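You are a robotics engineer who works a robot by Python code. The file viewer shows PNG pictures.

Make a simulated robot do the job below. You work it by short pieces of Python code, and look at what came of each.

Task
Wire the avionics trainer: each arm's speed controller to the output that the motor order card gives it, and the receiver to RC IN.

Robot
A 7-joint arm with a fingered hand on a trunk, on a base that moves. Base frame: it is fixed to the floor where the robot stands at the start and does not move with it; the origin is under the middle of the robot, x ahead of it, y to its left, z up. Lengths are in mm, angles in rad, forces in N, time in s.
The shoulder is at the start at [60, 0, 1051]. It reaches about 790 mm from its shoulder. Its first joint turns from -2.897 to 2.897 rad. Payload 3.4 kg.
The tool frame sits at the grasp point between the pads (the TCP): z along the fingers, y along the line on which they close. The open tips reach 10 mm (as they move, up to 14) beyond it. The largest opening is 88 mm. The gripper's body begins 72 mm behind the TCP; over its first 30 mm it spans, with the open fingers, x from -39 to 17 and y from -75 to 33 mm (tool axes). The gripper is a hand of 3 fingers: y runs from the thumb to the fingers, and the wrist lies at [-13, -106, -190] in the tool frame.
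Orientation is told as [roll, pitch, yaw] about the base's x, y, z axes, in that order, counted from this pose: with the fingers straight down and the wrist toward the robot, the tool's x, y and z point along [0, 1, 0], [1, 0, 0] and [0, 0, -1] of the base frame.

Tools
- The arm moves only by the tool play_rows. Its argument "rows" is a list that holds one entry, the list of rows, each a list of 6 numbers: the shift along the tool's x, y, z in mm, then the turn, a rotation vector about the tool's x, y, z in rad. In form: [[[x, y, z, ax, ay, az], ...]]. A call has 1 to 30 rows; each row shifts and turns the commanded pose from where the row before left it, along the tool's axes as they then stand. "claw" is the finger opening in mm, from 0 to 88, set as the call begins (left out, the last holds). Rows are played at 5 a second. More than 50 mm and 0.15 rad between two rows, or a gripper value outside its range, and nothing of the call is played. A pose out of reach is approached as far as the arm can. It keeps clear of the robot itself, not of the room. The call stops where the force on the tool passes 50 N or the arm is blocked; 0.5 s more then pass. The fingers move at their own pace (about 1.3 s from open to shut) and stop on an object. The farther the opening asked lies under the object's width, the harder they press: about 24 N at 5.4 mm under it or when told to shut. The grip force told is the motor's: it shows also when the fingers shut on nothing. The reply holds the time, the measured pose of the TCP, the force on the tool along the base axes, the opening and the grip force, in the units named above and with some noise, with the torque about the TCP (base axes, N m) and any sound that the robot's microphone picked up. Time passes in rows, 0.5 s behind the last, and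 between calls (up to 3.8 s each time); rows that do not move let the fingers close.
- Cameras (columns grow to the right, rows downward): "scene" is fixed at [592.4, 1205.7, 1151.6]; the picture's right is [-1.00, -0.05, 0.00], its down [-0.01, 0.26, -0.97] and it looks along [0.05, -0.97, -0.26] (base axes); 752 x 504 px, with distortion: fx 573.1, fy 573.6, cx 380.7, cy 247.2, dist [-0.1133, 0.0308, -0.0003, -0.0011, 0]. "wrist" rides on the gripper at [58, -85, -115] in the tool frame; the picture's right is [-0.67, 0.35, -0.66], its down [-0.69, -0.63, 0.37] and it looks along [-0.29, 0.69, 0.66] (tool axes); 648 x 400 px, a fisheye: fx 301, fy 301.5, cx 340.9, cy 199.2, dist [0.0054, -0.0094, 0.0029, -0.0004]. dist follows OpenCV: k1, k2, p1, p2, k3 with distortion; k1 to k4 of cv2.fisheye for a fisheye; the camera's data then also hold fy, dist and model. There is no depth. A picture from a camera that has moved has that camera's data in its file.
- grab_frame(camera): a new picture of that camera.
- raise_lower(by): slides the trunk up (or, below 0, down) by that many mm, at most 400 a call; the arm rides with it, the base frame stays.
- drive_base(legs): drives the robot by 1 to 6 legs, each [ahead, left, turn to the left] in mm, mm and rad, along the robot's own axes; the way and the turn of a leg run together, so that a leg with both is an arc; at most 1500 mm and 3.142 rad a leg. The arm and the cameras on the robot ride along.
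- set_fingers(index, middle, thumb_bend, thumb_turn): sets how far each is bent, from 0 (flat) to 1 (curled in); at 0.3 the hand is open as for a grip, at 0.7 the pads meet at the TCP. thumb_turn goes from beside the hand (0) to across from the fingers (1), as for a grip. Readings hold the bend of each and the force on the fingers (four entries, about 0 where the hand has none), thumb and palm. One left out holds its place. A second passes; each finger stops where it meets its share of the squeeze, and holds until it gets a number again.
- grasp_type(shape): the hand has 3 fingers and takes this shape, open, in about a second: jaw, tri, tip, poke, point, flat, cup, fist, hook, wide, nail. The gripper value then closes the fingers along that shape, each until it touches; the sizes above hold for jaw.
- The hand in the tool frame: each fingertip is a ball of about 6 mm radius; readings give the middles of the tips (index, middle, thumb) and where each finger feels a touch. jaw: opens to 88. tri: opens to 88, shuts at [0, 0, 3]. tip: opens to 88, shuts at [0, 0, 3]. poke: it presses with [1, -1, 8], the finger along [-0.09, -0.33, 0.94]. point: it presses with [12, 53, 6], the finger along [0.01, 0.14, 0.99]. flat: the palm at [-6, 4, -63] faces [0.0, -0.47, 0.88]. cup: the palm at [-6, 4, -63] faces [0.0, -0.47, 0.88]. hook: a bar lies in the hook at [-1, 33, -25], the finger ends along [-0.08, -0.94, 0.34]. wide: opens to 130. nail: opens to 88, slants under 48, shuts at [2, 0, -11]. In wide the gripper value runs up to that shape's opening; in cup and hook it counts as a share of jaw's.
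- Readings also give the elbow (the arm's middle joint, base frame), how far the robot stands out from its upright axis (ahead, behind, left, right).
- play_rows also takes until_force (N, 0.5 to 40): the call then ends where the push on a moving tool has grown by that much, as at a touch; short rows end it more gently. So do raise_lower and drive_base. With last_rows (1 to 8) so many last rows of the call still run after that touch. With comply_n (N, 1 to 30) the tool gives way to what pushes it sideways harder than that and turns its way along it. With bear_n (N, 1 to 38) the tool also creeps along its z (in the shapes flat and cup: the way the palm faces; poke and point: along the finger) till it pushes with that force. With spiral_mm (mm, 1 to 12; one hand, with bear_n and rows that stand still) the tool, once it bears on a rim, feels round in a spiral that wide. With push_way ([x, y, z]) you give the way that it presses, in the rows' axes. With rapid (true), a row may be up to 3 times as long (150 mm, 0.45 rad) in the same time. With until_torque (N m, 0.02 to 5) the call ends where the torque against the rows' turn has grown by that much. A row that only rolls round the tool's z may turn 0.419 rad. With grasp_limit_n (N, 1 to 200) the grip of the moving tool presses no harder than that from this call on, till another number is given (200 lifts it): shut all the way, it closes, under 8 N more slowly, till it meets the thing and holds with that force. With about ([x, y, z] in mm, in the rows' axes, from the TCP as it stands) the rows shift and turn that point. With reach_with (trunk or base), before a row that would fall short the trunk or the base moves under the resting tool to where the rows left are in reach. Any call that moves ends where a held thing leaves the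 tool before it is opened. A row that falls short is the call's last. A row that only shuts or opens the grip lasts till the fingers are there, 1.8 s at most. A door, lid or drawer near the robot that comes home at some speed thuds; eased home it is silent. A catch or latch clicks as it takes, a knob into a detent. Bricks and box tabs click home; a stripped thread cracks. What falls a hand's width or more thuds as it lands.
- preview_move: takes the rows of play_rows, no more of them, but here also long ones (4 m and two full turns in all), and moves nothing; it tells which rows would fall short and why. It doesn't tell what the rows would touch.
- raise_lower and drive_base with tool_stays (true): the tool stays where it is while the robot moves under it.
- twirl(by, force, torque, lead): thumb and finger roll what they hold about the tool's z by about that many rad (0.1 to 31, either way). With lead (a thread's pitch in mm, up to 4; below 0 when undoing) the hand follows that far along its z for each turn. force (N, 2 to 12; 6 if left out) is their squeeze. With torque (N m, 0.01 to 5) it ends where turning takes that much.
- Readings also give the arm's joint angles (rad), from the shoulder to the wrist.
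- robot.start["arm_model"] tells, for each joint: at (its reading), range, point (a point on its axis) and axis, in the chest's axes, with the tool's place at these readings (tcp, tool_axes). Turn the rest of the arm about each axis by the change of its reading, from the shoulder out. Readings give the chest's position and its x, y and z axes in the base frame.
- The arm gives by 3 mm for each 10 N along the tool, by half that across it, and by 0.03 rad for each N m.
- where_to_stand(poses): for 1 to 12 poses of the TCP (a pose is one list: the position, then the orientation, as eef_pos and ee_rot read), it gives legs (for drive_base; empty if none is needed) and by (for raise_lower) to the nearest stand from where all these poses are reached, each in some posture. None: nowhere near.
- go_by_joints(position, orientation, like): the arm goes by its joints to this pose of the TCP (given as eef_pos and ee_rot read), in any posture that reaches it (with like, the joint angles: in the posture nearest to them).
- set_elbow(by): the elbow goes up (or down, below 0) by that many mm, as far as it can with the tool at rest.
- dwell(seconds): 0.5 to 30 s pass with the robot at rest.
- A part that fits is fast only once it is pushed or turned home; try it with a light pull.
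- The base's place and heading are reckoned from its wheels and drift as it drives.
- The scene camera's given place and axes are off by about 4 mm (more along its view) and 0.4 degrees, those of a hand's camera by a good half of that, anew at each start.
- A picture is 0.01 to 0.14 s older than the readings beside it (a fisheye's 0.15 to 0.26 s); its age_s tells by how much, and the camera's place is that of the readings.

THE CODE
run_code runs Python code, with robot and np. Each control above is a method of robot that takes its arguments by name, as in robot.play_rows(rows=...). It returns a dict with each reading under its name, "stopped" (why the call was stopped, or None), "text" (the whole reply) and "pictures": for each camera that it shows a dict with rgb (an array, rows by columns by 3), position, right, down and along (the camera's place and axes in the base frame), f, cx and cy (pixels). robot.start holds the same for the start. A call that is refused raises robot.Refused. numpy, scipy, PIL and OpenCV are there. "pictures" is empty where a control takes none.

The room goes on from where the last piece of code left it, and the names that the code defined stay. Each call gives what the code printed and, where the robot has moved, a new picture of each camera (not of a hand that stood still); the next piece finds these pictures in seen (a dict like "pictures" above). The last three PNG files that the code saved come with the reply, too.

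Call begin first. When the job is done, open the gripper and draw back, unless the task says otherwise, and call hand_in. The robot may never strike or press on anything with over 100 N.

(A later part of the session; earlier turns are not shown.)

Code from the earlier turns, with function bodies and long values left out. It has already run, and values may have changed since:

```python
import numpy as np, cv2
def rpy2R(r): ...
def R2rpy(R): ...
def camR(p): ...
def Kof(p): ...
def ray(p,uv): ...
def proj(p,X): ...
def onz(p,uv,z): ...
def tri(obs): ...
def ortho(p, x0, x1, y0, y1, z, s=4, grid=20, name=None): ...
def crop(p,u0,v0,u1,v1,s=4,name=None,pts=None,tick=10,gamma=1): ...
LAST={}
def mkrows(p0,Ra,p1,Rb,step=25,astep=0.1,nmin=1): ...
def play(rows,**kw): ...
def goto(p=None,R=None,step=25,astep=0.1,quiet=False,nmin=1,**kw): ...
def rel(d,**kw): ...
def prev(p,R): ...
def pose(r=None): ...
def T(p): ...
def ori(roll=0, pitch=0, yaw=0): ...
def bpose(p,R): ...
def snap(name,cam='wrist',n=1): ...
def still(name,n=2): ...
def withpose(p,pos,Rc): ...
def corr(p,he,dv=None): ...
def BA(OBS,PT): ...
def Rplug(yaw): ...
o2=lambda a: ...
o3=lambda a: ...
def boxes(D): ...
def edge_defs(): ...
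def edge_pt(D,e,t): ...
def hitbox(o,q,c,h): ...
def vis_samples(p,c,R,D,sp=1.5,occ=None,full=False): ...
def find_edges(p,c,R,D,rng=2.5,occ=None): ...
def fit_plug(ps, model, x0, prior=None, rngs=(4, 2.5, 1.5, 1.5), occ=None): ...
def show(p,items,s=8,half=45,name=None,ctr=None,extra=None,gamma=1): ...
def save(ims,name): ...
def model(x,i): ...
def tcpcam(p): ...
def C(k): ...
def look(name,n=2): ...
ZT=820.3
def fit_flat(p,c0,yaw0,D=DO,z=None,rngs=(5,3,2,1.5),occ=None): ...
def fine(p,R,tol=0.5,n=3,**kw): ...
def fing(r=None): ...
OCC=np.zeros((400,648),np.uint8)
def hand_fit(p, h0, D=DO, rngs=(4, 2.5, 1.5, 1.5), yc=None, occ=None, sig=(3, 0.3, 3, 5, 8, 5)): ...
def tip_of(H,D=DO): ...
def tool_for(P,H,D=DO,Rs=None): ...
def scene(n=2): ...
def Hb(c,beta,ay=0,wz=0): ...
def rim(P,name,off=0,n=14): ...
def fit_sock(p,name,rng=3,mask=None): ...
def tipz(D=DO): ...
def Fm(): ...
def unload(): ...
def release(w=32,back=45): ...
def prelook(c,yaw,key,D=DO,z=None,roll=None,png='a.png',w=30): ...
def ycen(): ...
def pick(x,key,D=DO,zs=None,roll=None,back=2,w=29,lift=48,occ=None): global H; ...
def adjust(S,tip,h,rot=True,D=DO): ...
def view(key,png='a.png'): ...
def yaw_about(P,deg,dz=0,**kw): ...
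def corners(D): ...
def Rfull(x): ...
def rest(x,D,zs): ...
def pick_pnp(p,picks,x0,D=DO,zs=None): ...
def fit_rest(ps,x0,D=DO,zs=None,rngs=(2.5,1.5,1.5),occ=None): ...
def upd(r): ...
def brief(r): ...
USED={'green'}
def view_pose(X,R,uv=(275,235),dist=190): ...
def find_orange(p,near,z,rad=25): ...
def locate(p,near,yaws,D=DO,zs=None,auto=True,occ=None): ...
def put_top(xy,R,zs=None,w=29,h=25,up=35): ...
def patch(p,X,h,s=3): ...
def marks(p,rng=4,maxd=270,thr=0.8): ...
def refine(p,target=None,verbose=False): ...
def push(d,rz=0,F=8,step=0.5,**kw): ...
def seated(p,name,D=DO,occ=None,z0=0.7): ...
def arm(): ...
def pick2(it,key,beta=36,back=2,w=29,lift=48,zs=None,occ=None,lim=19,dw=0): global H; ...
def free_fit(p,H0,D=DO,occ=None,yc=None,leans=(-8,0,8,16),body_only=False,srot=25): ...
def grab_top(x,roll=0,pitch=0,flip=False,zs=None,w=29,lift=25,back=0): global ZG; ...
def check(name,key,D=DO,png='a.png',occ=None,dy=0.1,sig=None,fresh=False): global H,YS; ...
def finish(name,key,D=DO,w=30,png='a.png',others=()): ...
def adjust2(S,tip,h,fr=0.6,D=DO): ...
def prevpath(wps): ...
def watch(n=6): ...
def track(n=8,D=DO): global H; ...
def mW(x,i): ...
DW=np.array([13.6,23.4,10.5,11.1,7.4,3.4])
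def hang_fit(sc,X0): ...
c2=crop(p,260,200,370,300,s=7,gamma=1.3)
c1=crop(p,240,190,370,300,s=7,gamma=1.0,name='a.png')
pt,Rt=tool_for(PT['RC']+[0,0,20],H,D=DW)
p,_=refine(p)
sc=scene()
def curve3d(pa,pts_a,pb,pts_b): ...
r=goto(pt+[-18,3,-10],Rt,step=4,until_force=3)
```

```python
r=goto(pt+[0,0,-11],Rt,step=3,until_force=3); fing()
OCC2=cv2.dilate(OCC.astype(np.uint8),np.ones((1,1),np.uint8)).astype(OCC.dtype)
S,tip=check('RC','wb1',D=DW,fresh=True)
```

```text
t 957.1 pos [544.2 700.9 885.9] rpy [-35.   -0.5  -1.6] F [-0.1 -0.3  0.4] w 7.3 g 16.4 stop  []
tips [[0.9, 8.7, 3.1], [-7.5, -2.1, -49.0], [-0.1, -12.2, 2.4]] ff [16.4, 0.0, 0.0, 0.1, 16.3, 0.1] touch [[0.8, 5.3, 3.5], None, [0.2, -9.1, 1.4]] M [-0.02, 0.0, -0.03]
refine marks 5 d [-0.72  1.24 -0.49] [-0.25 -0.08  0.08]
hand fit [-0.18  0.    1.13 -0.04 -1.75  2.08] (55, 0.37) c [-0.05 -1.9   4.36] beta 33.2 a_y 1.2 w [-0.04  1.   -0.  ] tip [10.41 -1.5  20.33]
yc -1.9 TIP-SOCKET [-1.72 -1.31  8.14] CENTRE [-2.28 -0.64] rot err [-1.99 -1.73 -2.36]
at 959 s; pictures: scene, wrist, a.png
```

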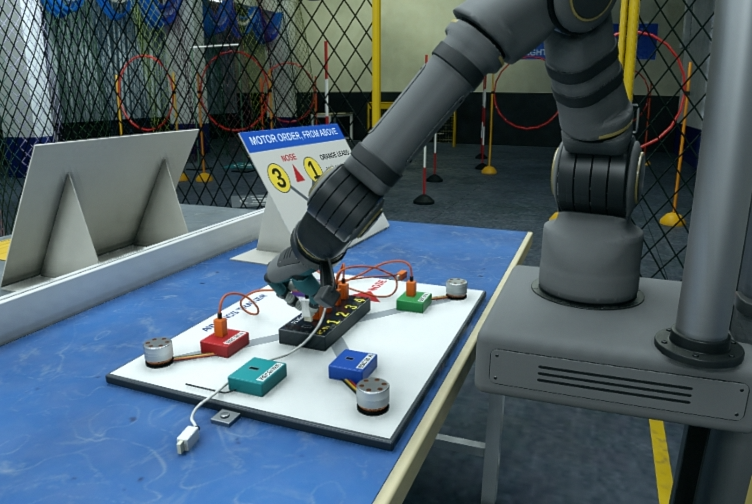

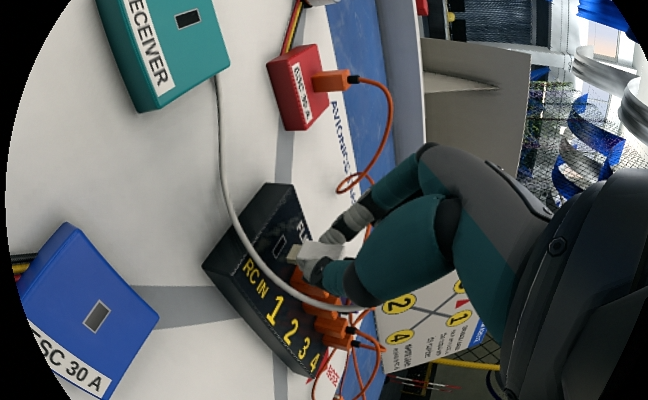

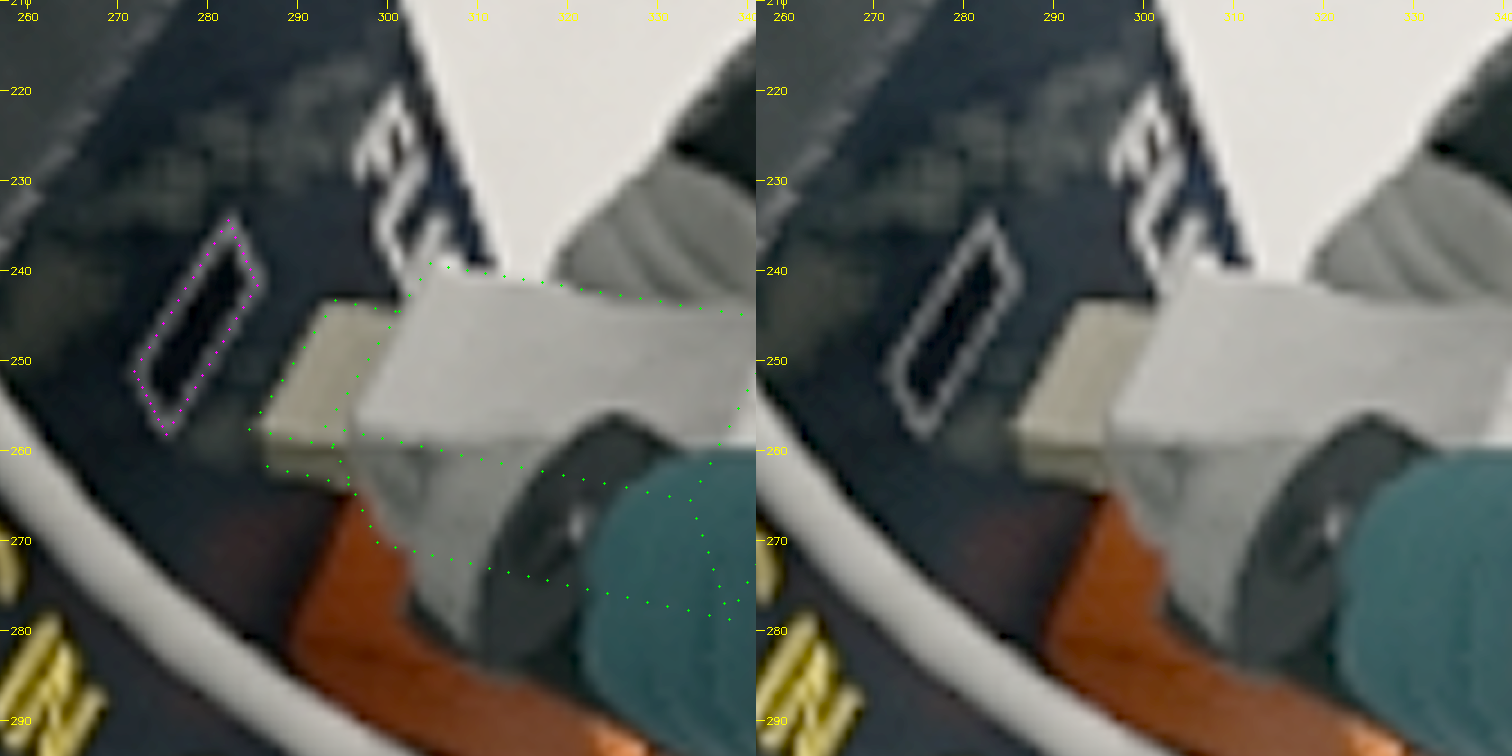

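```python
adjust2(S,tip,2.5,0.7,D=DW)
S,tip=check('RC','wb2',D=DW); fing()
```

```text
t 959.7 pos [547.1 701.8 880.7] rpy [-34.    0.4  -0.1] F [ 0.8  0.7 -0.8] w 7.3 g 17.2 stop  []
refine marks 5 d [-0.98  1.27 -0.63] [-0.16 -0.03  0.11]
hand fit [-0.03  0.   -0.15 -0.14  0.08  1.57] (57, 0.3) c [-0.11 -1.85  4.28] beta 33.3 a_y 1.0 w [-0.03  1.   -0.  ] tip [10.37 -1.52 20.24]
yc -1.85 TIP-SOCKET [0.55 0.45 2.86] CENTRE [0.35 0.73] rot err [-0.84 -0.61 -0.4 ]
tips [[0.9, 8.7, 3.1], [-7.5, -2.1, -49.0], [-0.1, -12.2, 2.4]] ff [16.4, 0.1, 0.1, 0.1, 16.3, 0.0] touch [[1.0, 5.1, 3.1], None, [-0.4, -9.3, 2.0]] M [0.02, 0.0, -0.03]
at 961 s; pictures: scene, wrist, a.png
```

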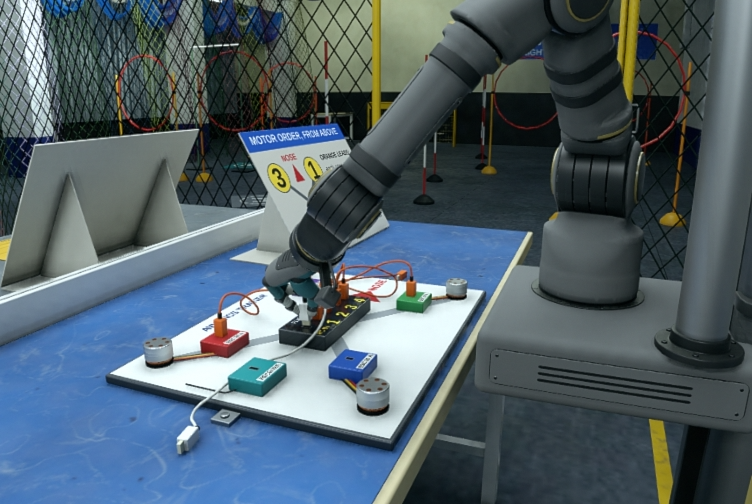

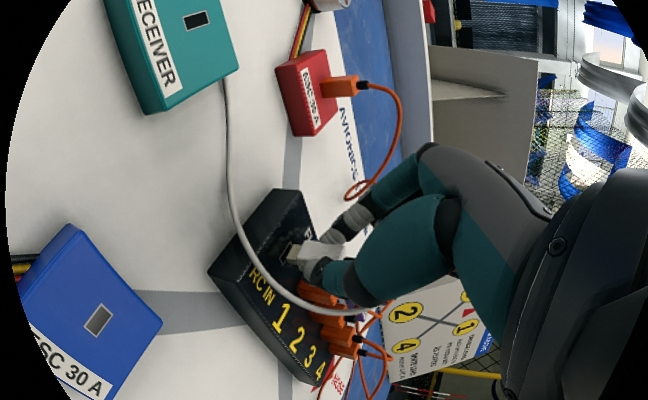

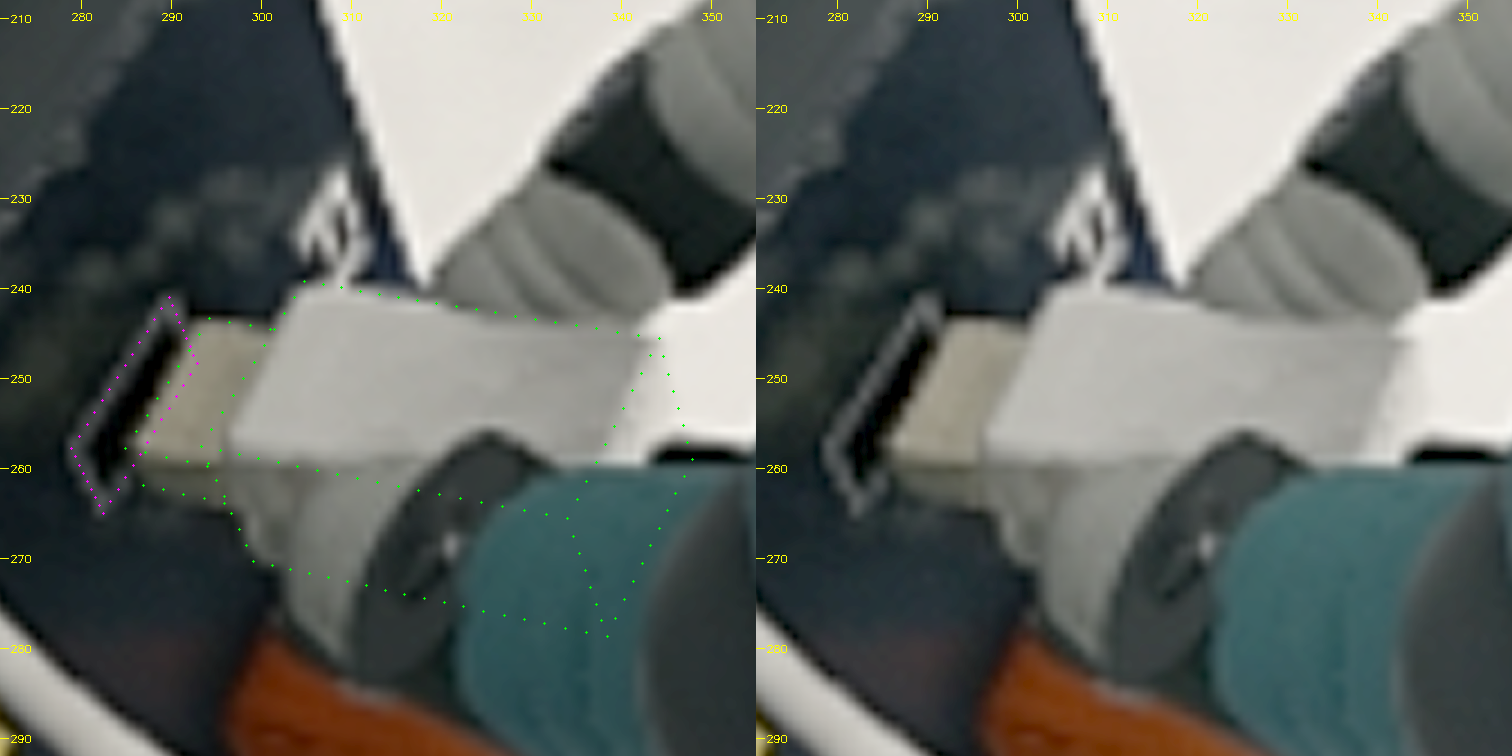

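```python
push([-0.4,-0.3,-1.2],F=4)
push([0,0,-8],F=4)
S,tip=check('RC','wb3',D=DW)
```

```text
t 962.2 pos [547.2 702.6 878.1] rpy [-34.    0.4  -0.1] F [-0.7 -0.   0.3] w 7.3 g 17.0 stop  []
tips [[0.9, 8.7, 3.1], [-7.5, -2.1, -49.0], [-0.1, -12.2, 2.4]] ff [16.3, 0.0, 0.0, 0.1, 16.3, 0.0] touch [[1.5, 5.2, 3.3], None, [-0.2, -8.9, 1.6]] M [0.02, 0.0, -0.01]
t 965.1 pos [547.5 701.9 875.3] rpy [-34.    0.4  -0.1] F [ 0.1 -0.5  1.7] w 7.3 g 17.1 stop stopped in row 12: the force on the tool changed by as much  []
tips [[0.9, 8.7, 3.1], [-7.5, -2.1, -49.0], [-0.1, -12.2, 2.4]] ff [16.8, 0.0, 0.0, 0.0, 16.2, 0.1] touch [[1.2, 4.4, 2.8], None, [0.3, -8.9, 2.1]] M [-0.01, 0.0, 0.02]
refine marks 5 d [-0.86 -0.1  -0.09] [-0.17 -0.04  0.12]
hand fit [-0.38  0.   -0.57 -0.26 -1.59  1.92] (54, 0.39) c [-0.48 -1.88  3.67] beta 31.7 a_y 1.3 w [-0.03  1.   -0.01] tip [ 9.55 -1.46 19.91]
yc -1.88 TIP-SOCKET [ 0.17 -0.97 -1.27] CENTRE [-0.12 -0.15] rot err [-2.45 -0.91 -0.6 ]
at 967 s; pictures: scene, wrist, a.png
```

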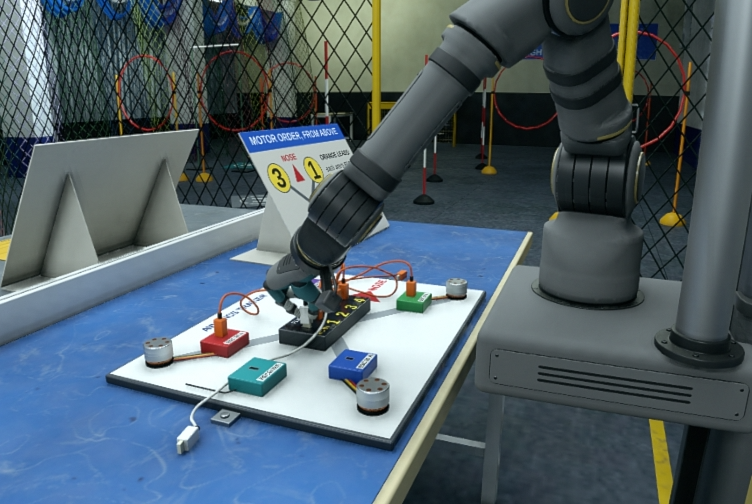

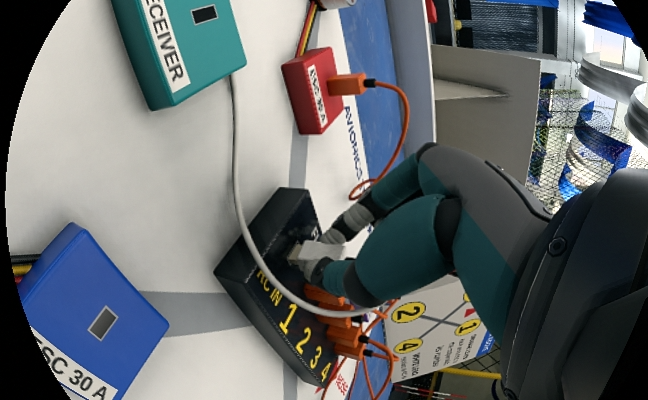

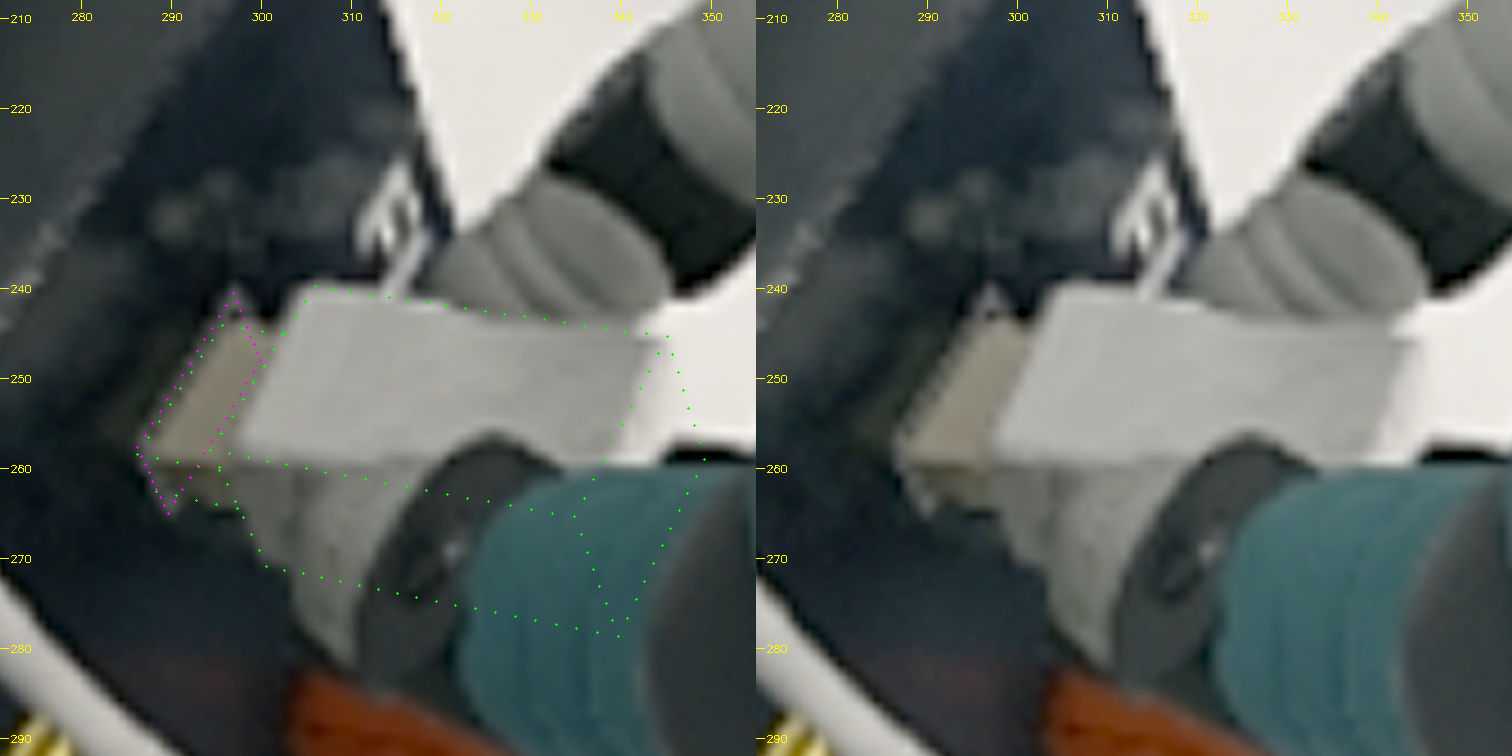

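```python
r=push([0,-0.2,-10],F=9,grasp_limit_n=20)
S,tip=check('RC','wb4',D=DW)
```

```text
t 969.7 pos [546.2 702.  873. ] rpy [-34.    0.4  -0.1] F [1.1 1.  4.2] w 6.1 g 20.3 stop stopped in row 13: the force on the tool changed by as much  []
tips [[0.8, 8.3, 3.7], [-7.5, -2.1, -49.0], [-0.1, -12.2, 2.4]] ff [20.2, 0.0, 0.0, 0.0, 20.1, 0.1] touch [[1.0, 5.3, 3.1], None, [0.0, -7.6, 1.3]] M [0.01, 0.04, 0.03]
refine marks 5 d [0.2  1.08 0.83] [-0.18 -0.04  0.13]
hand fit [ 0.18  0.   -0.62 -0.1  -3.36  0.35] (54, 0.4) c [-0.3  -1.87  3.05] beta 28.3 a_y 0.3 w [-0.01  1.   -0.  ] tip [ 8.76 -1.79 19.87]
yc -1.88 TIP-SOCKET [ 0.56 -0.96 -1.97] CENTRE [0.6  0.98] rot err [-5.84  0.13  0.63]
at 971 s; pictures: scene, wrist, a.png
```

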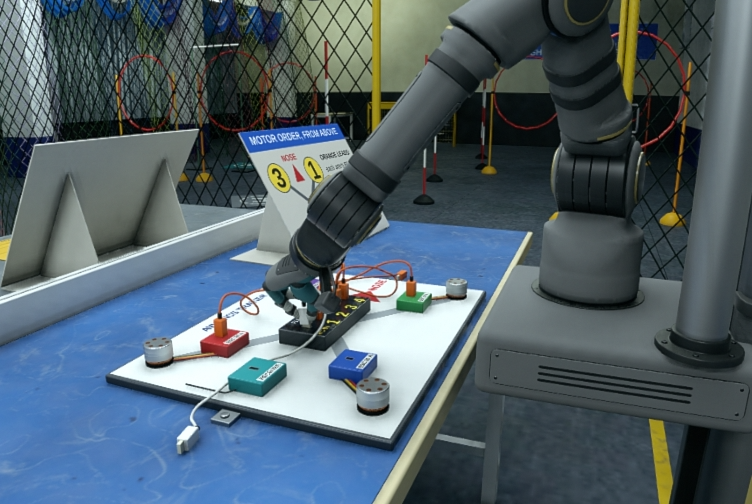

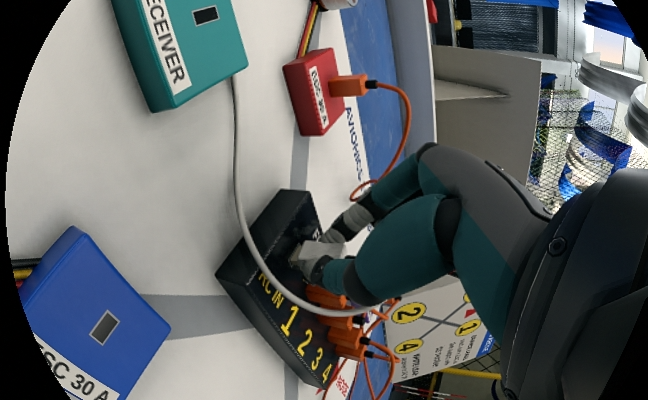

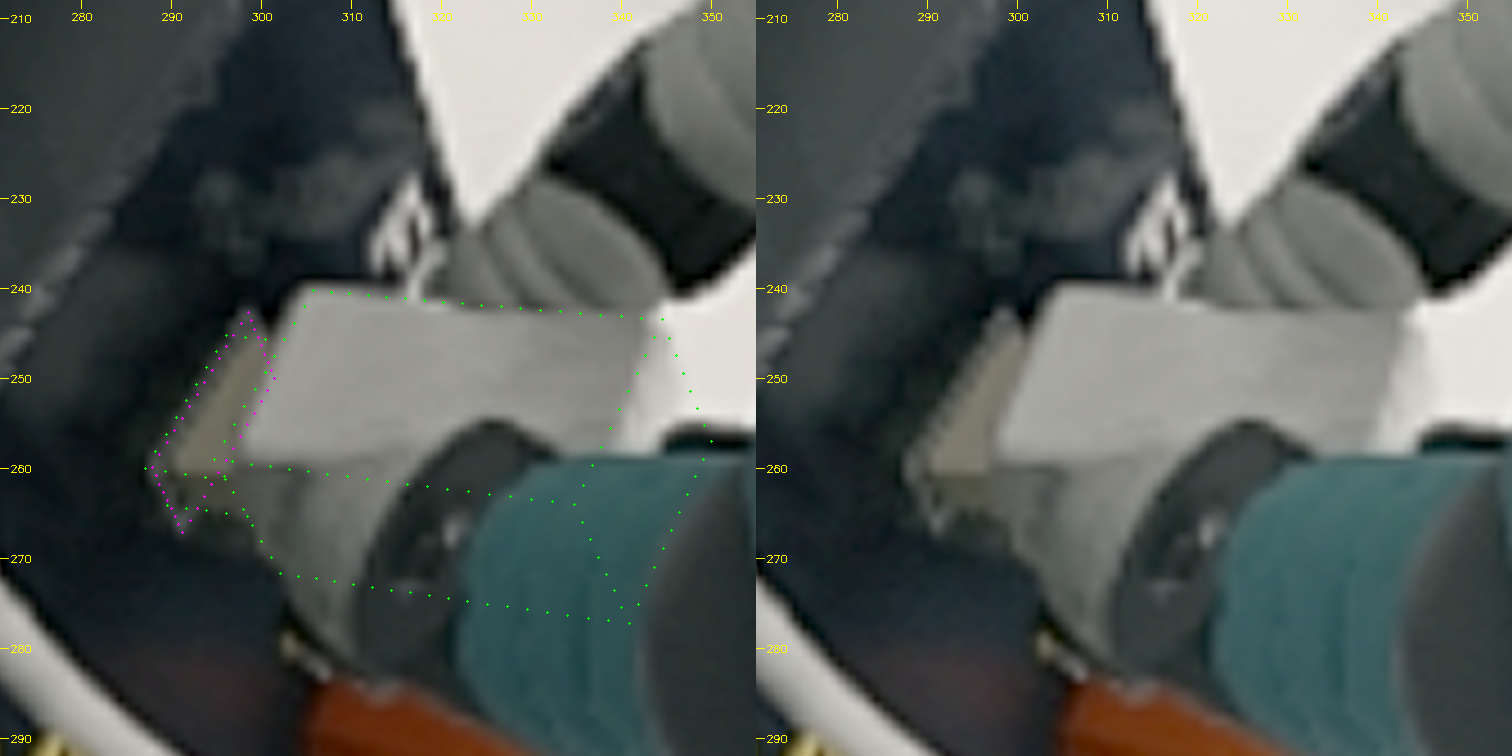

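```python
push([-0.6,-1.8,-0.3],F=6)
r=push([0,0,-9],F=9)
S,tip=check('RC','wb5',D=DW)
```

```text
t 972.2 pos [545.9 700.2 873.4] rpy [-34.    0.4  -0.1] F [0.4 1.1 4.8] w 6.1 g 20.2 stop  []
tips [[0.8, 8.3, 3.7], [-7.5, -2.1, -49.0], [1.6, -11.9, 2.6]] ff [20.1, 0.0, 0.1, 0.0, 19.7, 0.0] touch [[0.8, 4.8, 3.3], None, [1.8, -9.8, 1.9]] M [0.0, 0.0, 0.03]
t 976.8 pos [546.7 701.9 869.3] rpy [-34.    0.3  -0. ] F [-1.  -0.4  5.1] w 5.7 g 19.4 stop stopped in row 18: the force on the tool changed by as much  ['heard: snap']
tips [[0.8, 8.3, 3.7], [-7.5, -2.1, -49.0], [0.5, -11.8, 2.3]] ff [20.0, 0.0, 0.0, 0.1, 20.7, 0.1] touch [[1.2, 5.6, 3.0], None, [1.2, -9.9, 2.6]] M [0.0, 0.02, 0.03]
refine marks 4 d [-1.48  1.66  0.15] [-0.17 -0.05  0.16]
hand fit [ 0.86  0.    0.   -0.04  3.5   4.81] (41, 0.39) c [ 0.58 -1.91  3.01] beta 31.7 a_y 2.4 w [-0.08  1.    0.  ] tip [10.62 -1.09 19.24]
yc -1.91 TIP-SOCKET [-0.03 -0.04 -6.57] CENTRE [-0.72  0.76] rot err [-2.35 -2.16 -3.14]
at 978 s; pictures: scene, wrist, a.png
```

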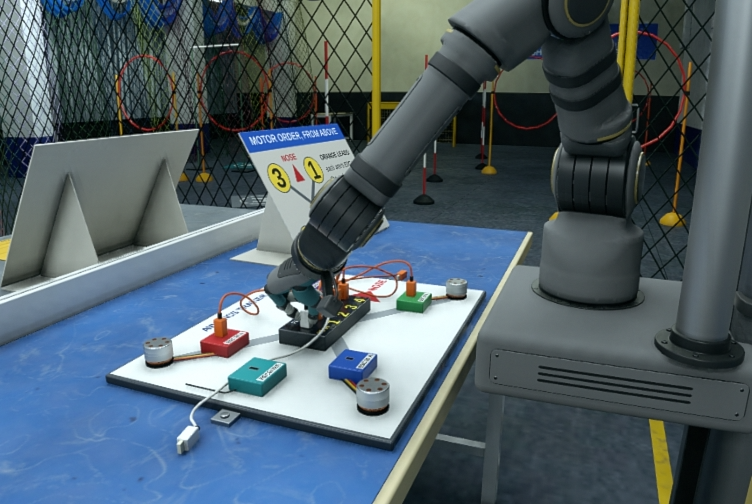

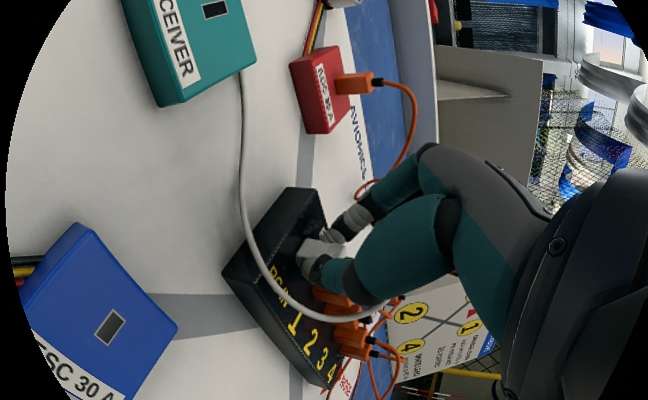

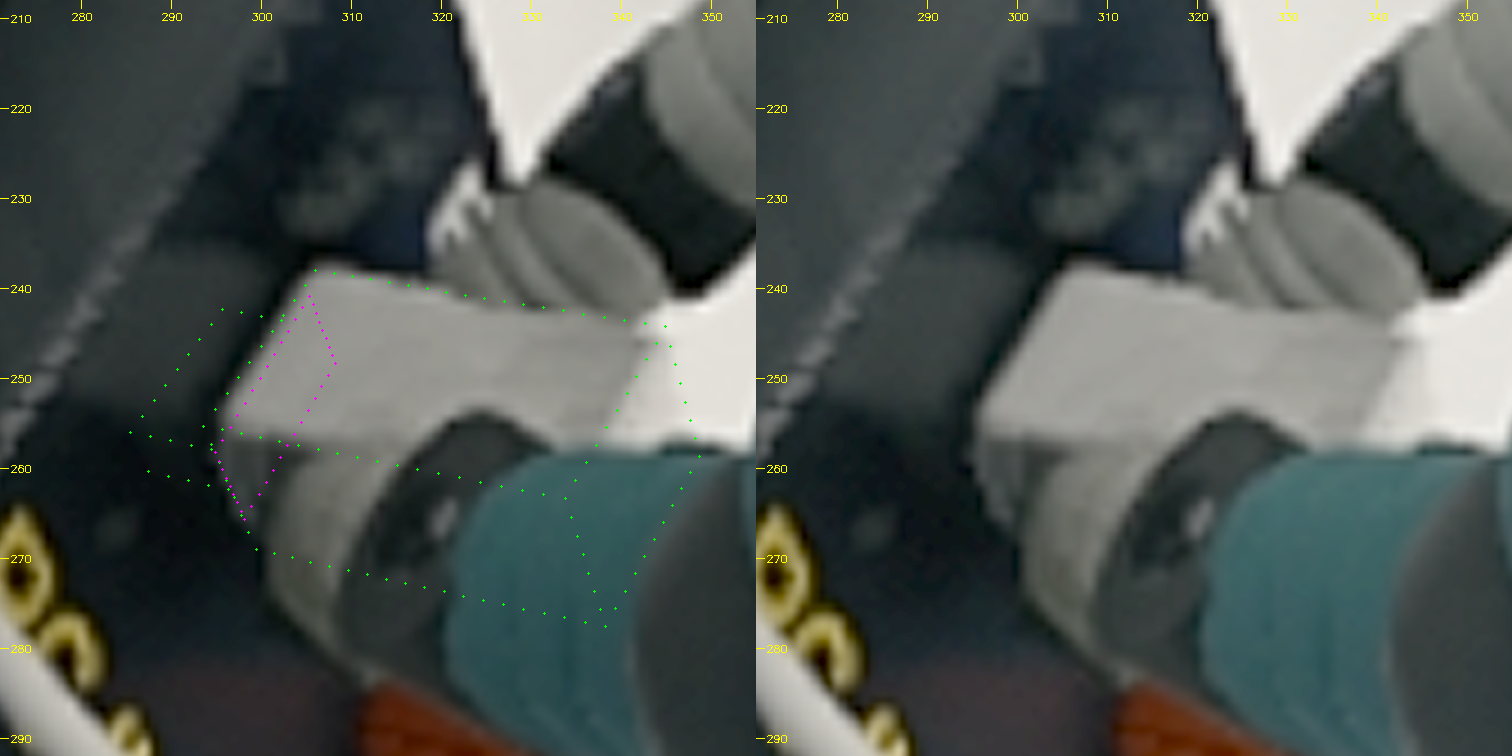

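```python
push([0.3,-0.6,-6],F=12,grasp_limit_n=24); print(Fm())
USED.add('RC'); unload(); release(w=28,back=35)
p=look('wb6',n=2); p,_=refine(p)
its=[seated(p,'RC',D=DW),seated(p,'s1')]; show(p,its,gamma=0.7,half=55,s=7,name='a.png')
r=rel([0,10,70],step=10,until_force=4)
```

```text
t 981.2 pos [545.9 702.  868.1] rpy [-34.    0.2  -0.2] F [ 0.9  4.  14.1] w 6.0 g 23.7 stop  []
tips [[1.1, 8.1, 3.1], [-7.5, -2.1, -49.0], [-0.6, -12.1, 1.5]] ff [25.3, 0.0, 0.0, 0.1, 25.7, 0.0] touch [[0.9, 5.0, 4.1], None, [-0.5, -8.1, 2.1]] M [0.01, 0.0, -0.04]
[ 0.07  3.05 14.67]
unloaded [-0.5   3.39  2.5 ]
t 986.4 pos [545.9 700.5 869. ] rpy [-34.1   0.3  -0.1] F [ 0.5 -0.8 -0.1] w 29.0 g 0.1 stop  []
t 988.1 pos [545.8 718.8 908.6] rpy [-34.1   0.3  -0.1] F [0.  0.5 0. ] w 29.0 g 0.1 stop  []
refine marks 5 d [-1.15  0.69 -0.89] [-0.12 -0.03  0.1 ]
RC gap -0.18 [-0.05 -0.02 -0.18 -1.3  -1.46 -0.73] (85, 0.19)
s1 gap 1.07 [ 0.19  0.02  1.07 -1.19  0.31  0.14] (58, 0.24)
t 991.9 pos [546.  728.6 977.8] rpy [-34.1   0.3  -0.1] F [-0.1 -0.9 -0.4] w 29.0 g 0.1 stop  []
at 992 s; pictures: scene, wrist, a.png
```

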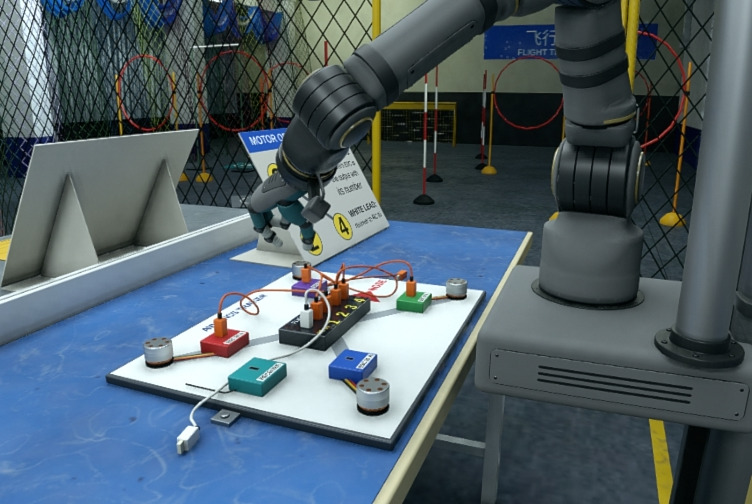

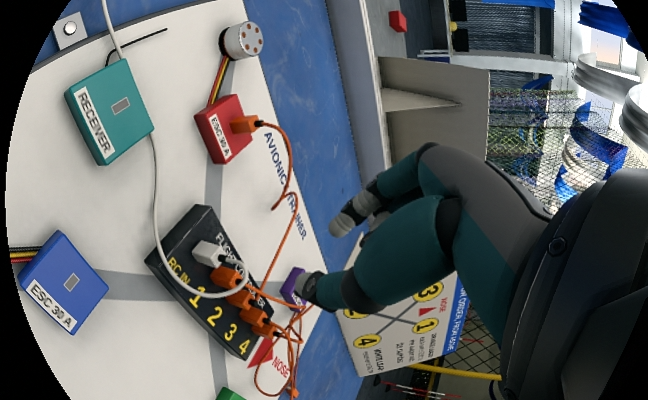

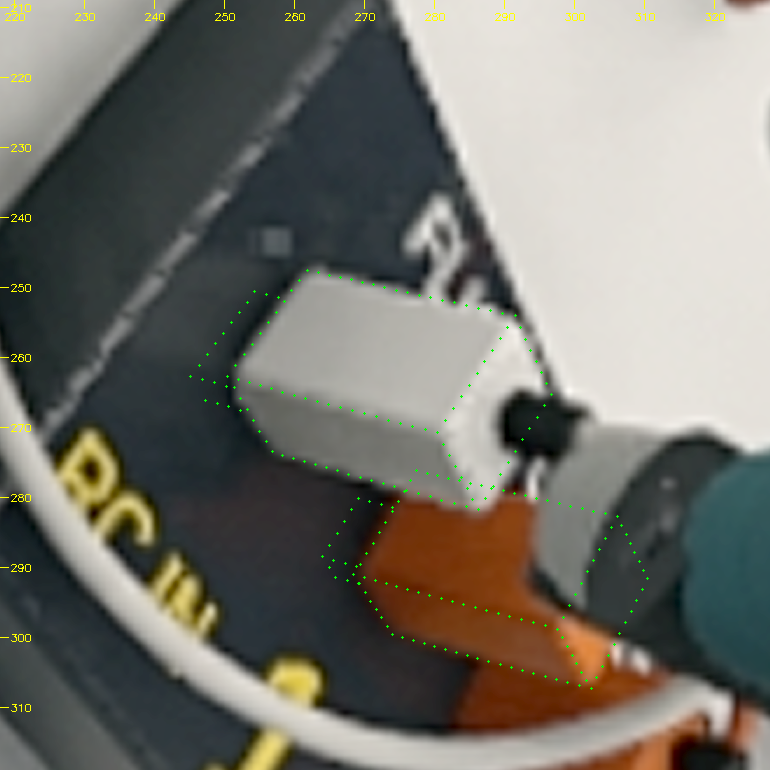

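```python
X=np.array([553,947,ZT+7]); Rg=ori(25,0,10); pv=view_pose(X,Rg,uv=(280,230),dist=215); print(pv)
wps=[([560,850,990],ori(-5,0,5)),(pv+[0,0,50],Rg),(pv,Rg)]
prevpath(wps)
for p_,R_ in wps:
    r=goto(np.array(p_,float),R_,step=15); arm()
p=look('wa1'); p,_=refine(p); ortho(p,490,630,850,1010,ZT+7,6,10,'a.png')
DS=np.array([10.5,23.4,13.6,3.4,7.4,11.1])
x,it=locate(p,X,[0,15,30,45],D=DS,auto=False,zs=ZT+1.5); show(p,[it],name='b.png')
```

```text
[529.65 906.41 874.63]
5 every row is in reach
fingertips at the last pose, as now bent (base frame): [[801.0, 701.0, 872.0], [775.0, 680.0, 908.0], [760.0, 706.0, 872.0]]
t 994.3 pos [558.4 850.8 991.8] rpy [-4.9  0.2  5.1] F [-0.2 -0.2 -0.7] w 29.0 g 0.0 stop  []
q [-1.299, 0.298, -0.515, 1.808, -0.525, 0.689, 1.051] elbow [ 238.03  650.12 1297.8 ] chest z 1057.6
t 996.3 pos [532.5 906.3 924. ] rpy [25.  -0.2 10. ] F [ 0.2 -0.6 -0.7] w 29.0 g 0.0 stop  []
q [-1.005, 0.326, -0.244, 2.08, -0.272, -0.017, 1.038] elbow [ 260.86  644.72 1294.4 ] chest z 1057.6
t 997.6 pos [527.5 906.1 872.6] rpy [25.  -0.1 10. ] F [-0.8 -0.1 -0.1] w 29.0 g 0.0 stop  []
q [-1.075, 0.469, -0.311, 2.1, -0.213, -0.171, 1.031] elbow [ 274.13  677.74 1272.7 ] chest z 1057.6
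refine marks 2 d [-0.07 -0.76  0.42] [-0.02 -0.01 -0.  ]
located [551.46 947.14  23.95] (44, 0.39)
at 998 s; pictures: scene, wrist, a.png, b.png
```

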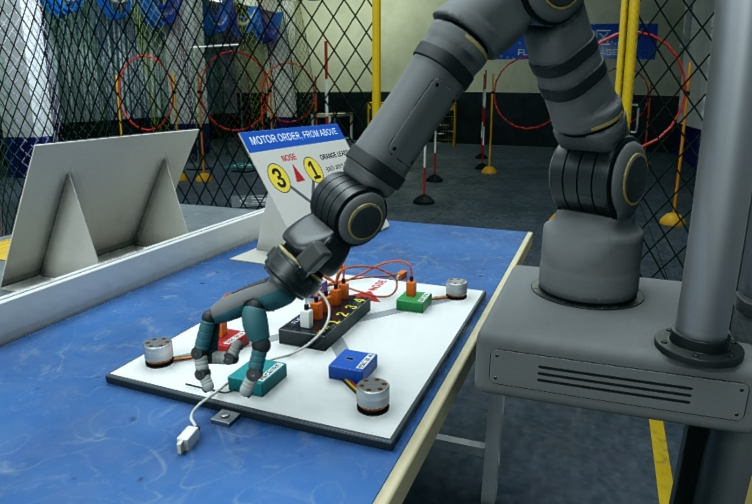

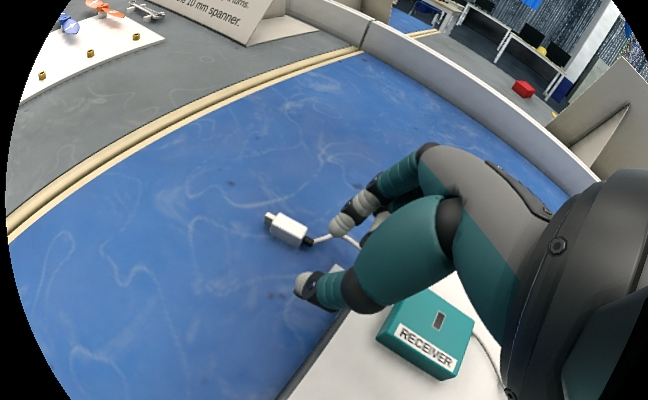

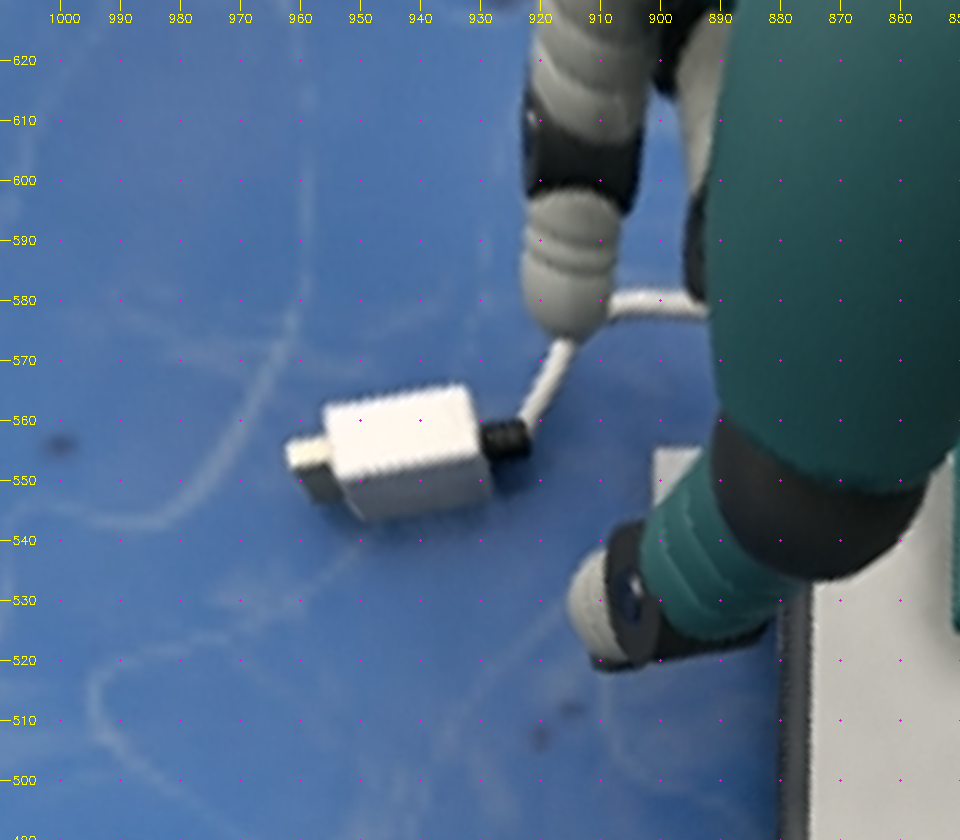

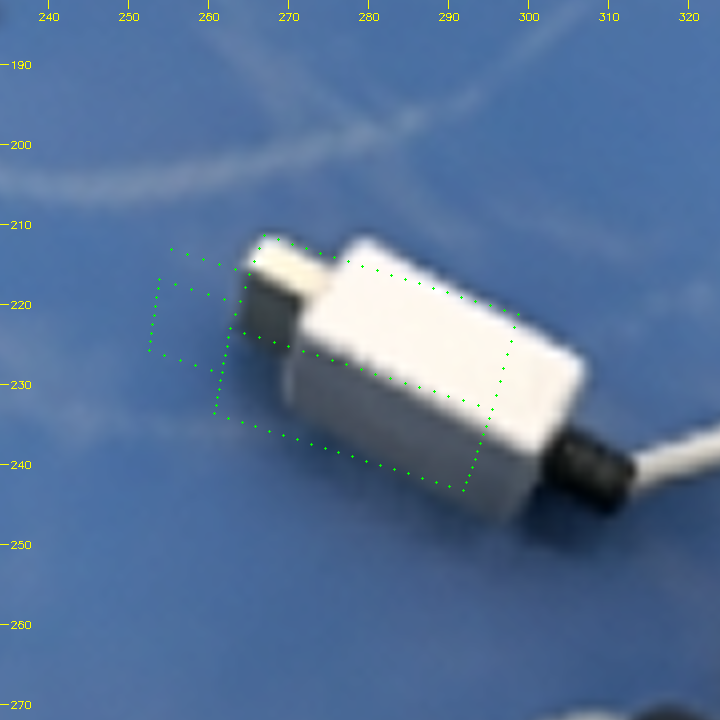

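```python
x,it=locate(p,[555,941,0],[5,10,15],D=DS,auto=False,zs=ZT+1.5); show(p,[it],name='a.png')
def topple(x,roll=20,w=44,finger=2,zs=None,Rg=None,lift=30):
    # finger 2: thumb pushes toward tool +y ; 0: index pushes toward tool -y
    zs=ZT if zs is None else zs
    Rg=Rplug(x[2])@ori(roll,0,0) if Rg is None else Rg
    d=Rg[:,1]*(1 if finger==2 else -1); piv=np.array([x[0],x[1],zs])+d*5.25
    P=lambda a,z,t: piv+d*a+[0,0,z]-Rg@t
    t=np.array([0,-(w/2+6),2.5])*[1,1 if finger==2 else -1,1]
    r=goto(P(-22,35,t),Rg,step=12,claw=w,until_force=4)
    if r['stopped']: return False
    t=np.array(LAST['fingertips'][finger]); print('tip',t)
    r=fine(P(-21,15,t),Rg,step=5,n=1,tol=0.7,until_force=3)
    r=goto(P(-19.5,4,t),Rg,step=0.8,until_force=1.6); fing()
    p0=pose()[0]; b=p0+Rg@t-piv; print('ball at',b@d,b[2])
    z0=b[2]; rows=[]; q0=p0
    for a,z in [(-17,z0+1.5),(-12,z0+7),(-6,z0+11),(0,z0+12),(4,z0+12)]:
        q=P(a,z,t); rows+=mkrows(q0,Rg,q,Rg,1.5,0.1,1); q0=q
    r=play(rows,until_force=3); brief(r)
    r=rel([0,0,lift],step=8); return True
if np.hypot(x[0]-555,x[1]-941)<4:
    topple(x)
    r=goto(pv,Rg,step=12,until_force=4)
    p=look('wa2'); crop(p,230,180,350,280,s=7,name='b.png')
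```

```text
located [553.89 941.26  10.34] (91, 0.44)
t 1001.1 pos [566.  942.6 857.9] rpy [19.9  0.3 10.4] F [-0.1  0.6 -0.2] w 43.4 g 0.0 stop  []
tip [  0.5 -29.    2.9]
t 1003.5 pos [567.8 944.6 836.9] rpy [19.8  0.3 10.2] F [ 0.2 -0.2  0. ] w 43.4 g 0.1 stop  []
t 1006.6 pos [567.7 944.2 831.1] rpy [20.3 -0.2 10.2] F [ 0.4  0.8 -0.4] w 44.0 g 0.0 stop stopped in row 13: the force on the tool changed by as much  []
tips [[0.2, 28.1, 2.6], [-7.4, -2.7, -40.2], [-0.1, -28.2, 1.5]] ff [0.1, 0.0, 0.1, 0.0, 0.0, 0.0] touch None M [0.02, -0.06, 0.0]
ball at -20.17066288479953 8.245901471383718
t 1011.1 pos [589.9 946.6 842.4] rpy [20.3 -0.2 10.2] F [-0.8  0.2  1.9] w 44.6 g 0.0 stop  []
t 1012.3 pos [591.7 948.  871.7] rpy [20.3 -0.2 10.2] F [ 0.1 -0.3  0. ] w 44.3 g 0.1 stop  []
t 1015.8 pos [530.6 904.4 876.3] rpy [24.7  0.2 10.1] F [-1.  -0.  -0.4] w 44.3 g 0.0 stop  []
at 1016 s; pictures: scene, wrist, a.png, b.png
```

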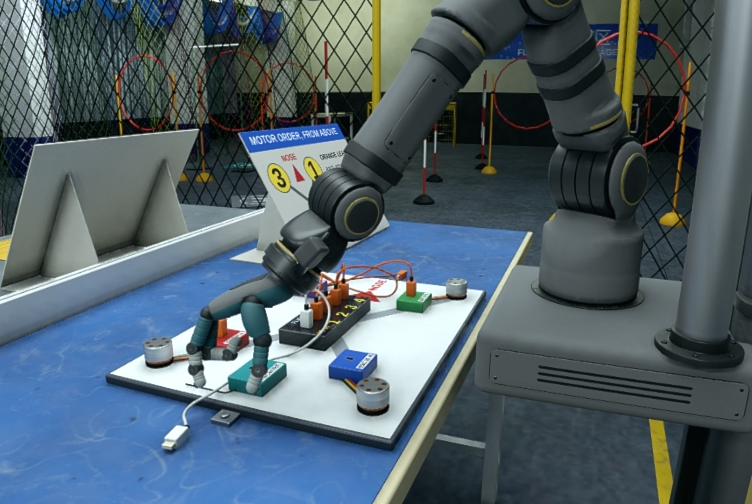

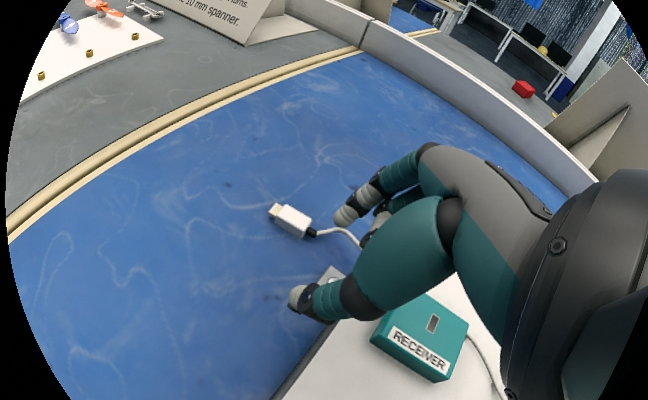

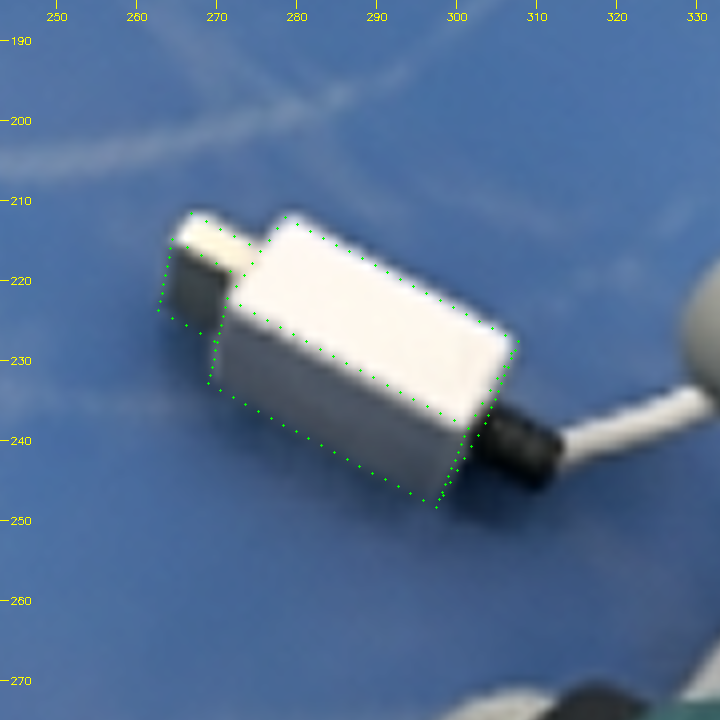

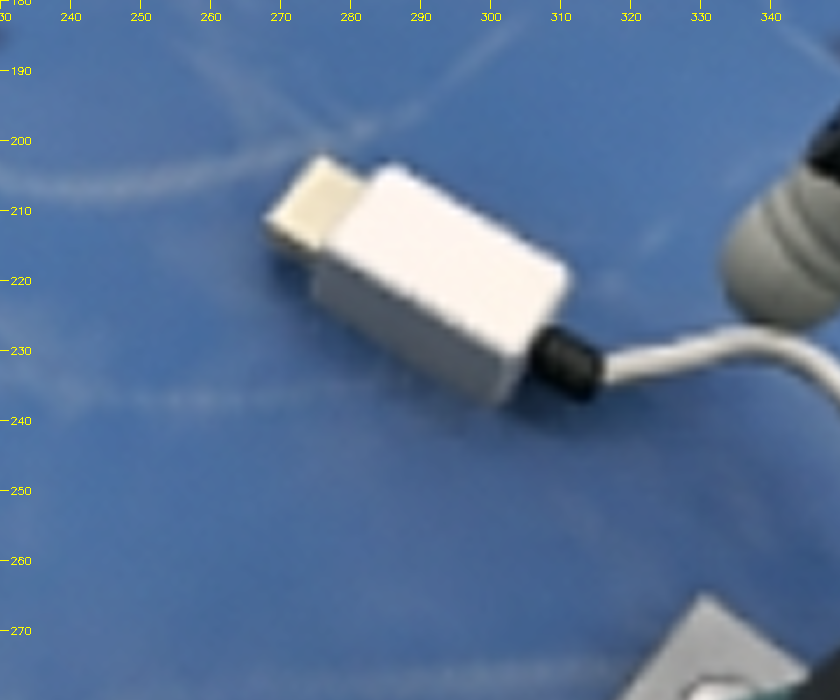

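```python
X=onz(p,np.array([[293,219]]),ZT+5.4)[0]; print(X)
x,it=locate(p,X,[-10,0,10],D=DW,auto=False); show(p,[it],name='a.png')
ok=grab_top(x,roll=20,w=27,lift=14); print(ok)
if ok:
    R1=Rplug(-45)@ori(20,0,0)
    r=goto(np.array([612,972,ZT+26.]),R1,step=5,until_force=3); fing(); arm()
```

```text
[570.02 944.85 825.7 ]
located [568.6  943.77   8.07] (90, 0.17)
t 1019.9 pos [569.  942.7 841.5] rpy [19.9  0.1  7.8] F [ 0.4 -0.6  0.4] w 26.6 g 0.0 stop  []
t 1023.3 pos [568.3 941.9 829.6] rpy [19.9  0.2  8. ] F [-0.8  0.1  1.9] w 26.7 g 0.0 stop stopped in row 15: the force on the tool changed by as much  []
tips [[0.3, 19.0, 3.0], [-7.4, -2.7, -40.2], [-0.1, -19.1, 1.9]] ff [0.1, 0.1, 0.0, 0.0, 1.6, 0.1] touch [None, None, [-5.2, -21.9, 9.2]] M [0.0, 0.04, -0.01]
t 1026.0 pos [568.6 942.1 829.8] rpy [19.9  0.2  8. ] F [-0.4 -0.  -0.2] w 8.5 g 19.0 stop  []
tips [[0.8, 9.5, 2.9], [-6.6, -2.0, -46.1], [0.4, -10.8, 1.9]] ff [18.1, 0.0, 0.1, 0.0, 18.1, 0.0] touch [[-0.1, 6.1, 3.4], None, [-0.3, -8.0, 1.7]] M [-0.01, -0.03, 0.01]
t 1026.9 pos [566.1 942.1 845. ] rpy [19.9  0.1  7.8] F [-0.7 -0.2  0.2] w 8.5 g 19.3 stop  []
True
t 1030.6 pos [616.2 972.7 845.7] rpy [ 20.3   0.2 -44.9] F [-0.5 -0.8  0.3] w 8.6 g 19.1 stop  []
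tips [[0.8, 9.5, 2.9], [-6.5, -0.9, -49.8], [1.0, -10.9, 2.0]] ff [18.6, 0.1, 0.1, 0.0, 18.6, 0.0] touch [[1.2, 6.1, 3.1], None, [2.1, -8.3, 2.0]] M [0.01, 0.01, 0.0]
q [-1.468, 1.3, -0.979, 1.065, 0.272, 0.885, 1.861] elbow [ 250.18  804.37 1110.3 ] chest z 1057.6
at 1031 s; pictures: scene, wrist, a.png
```

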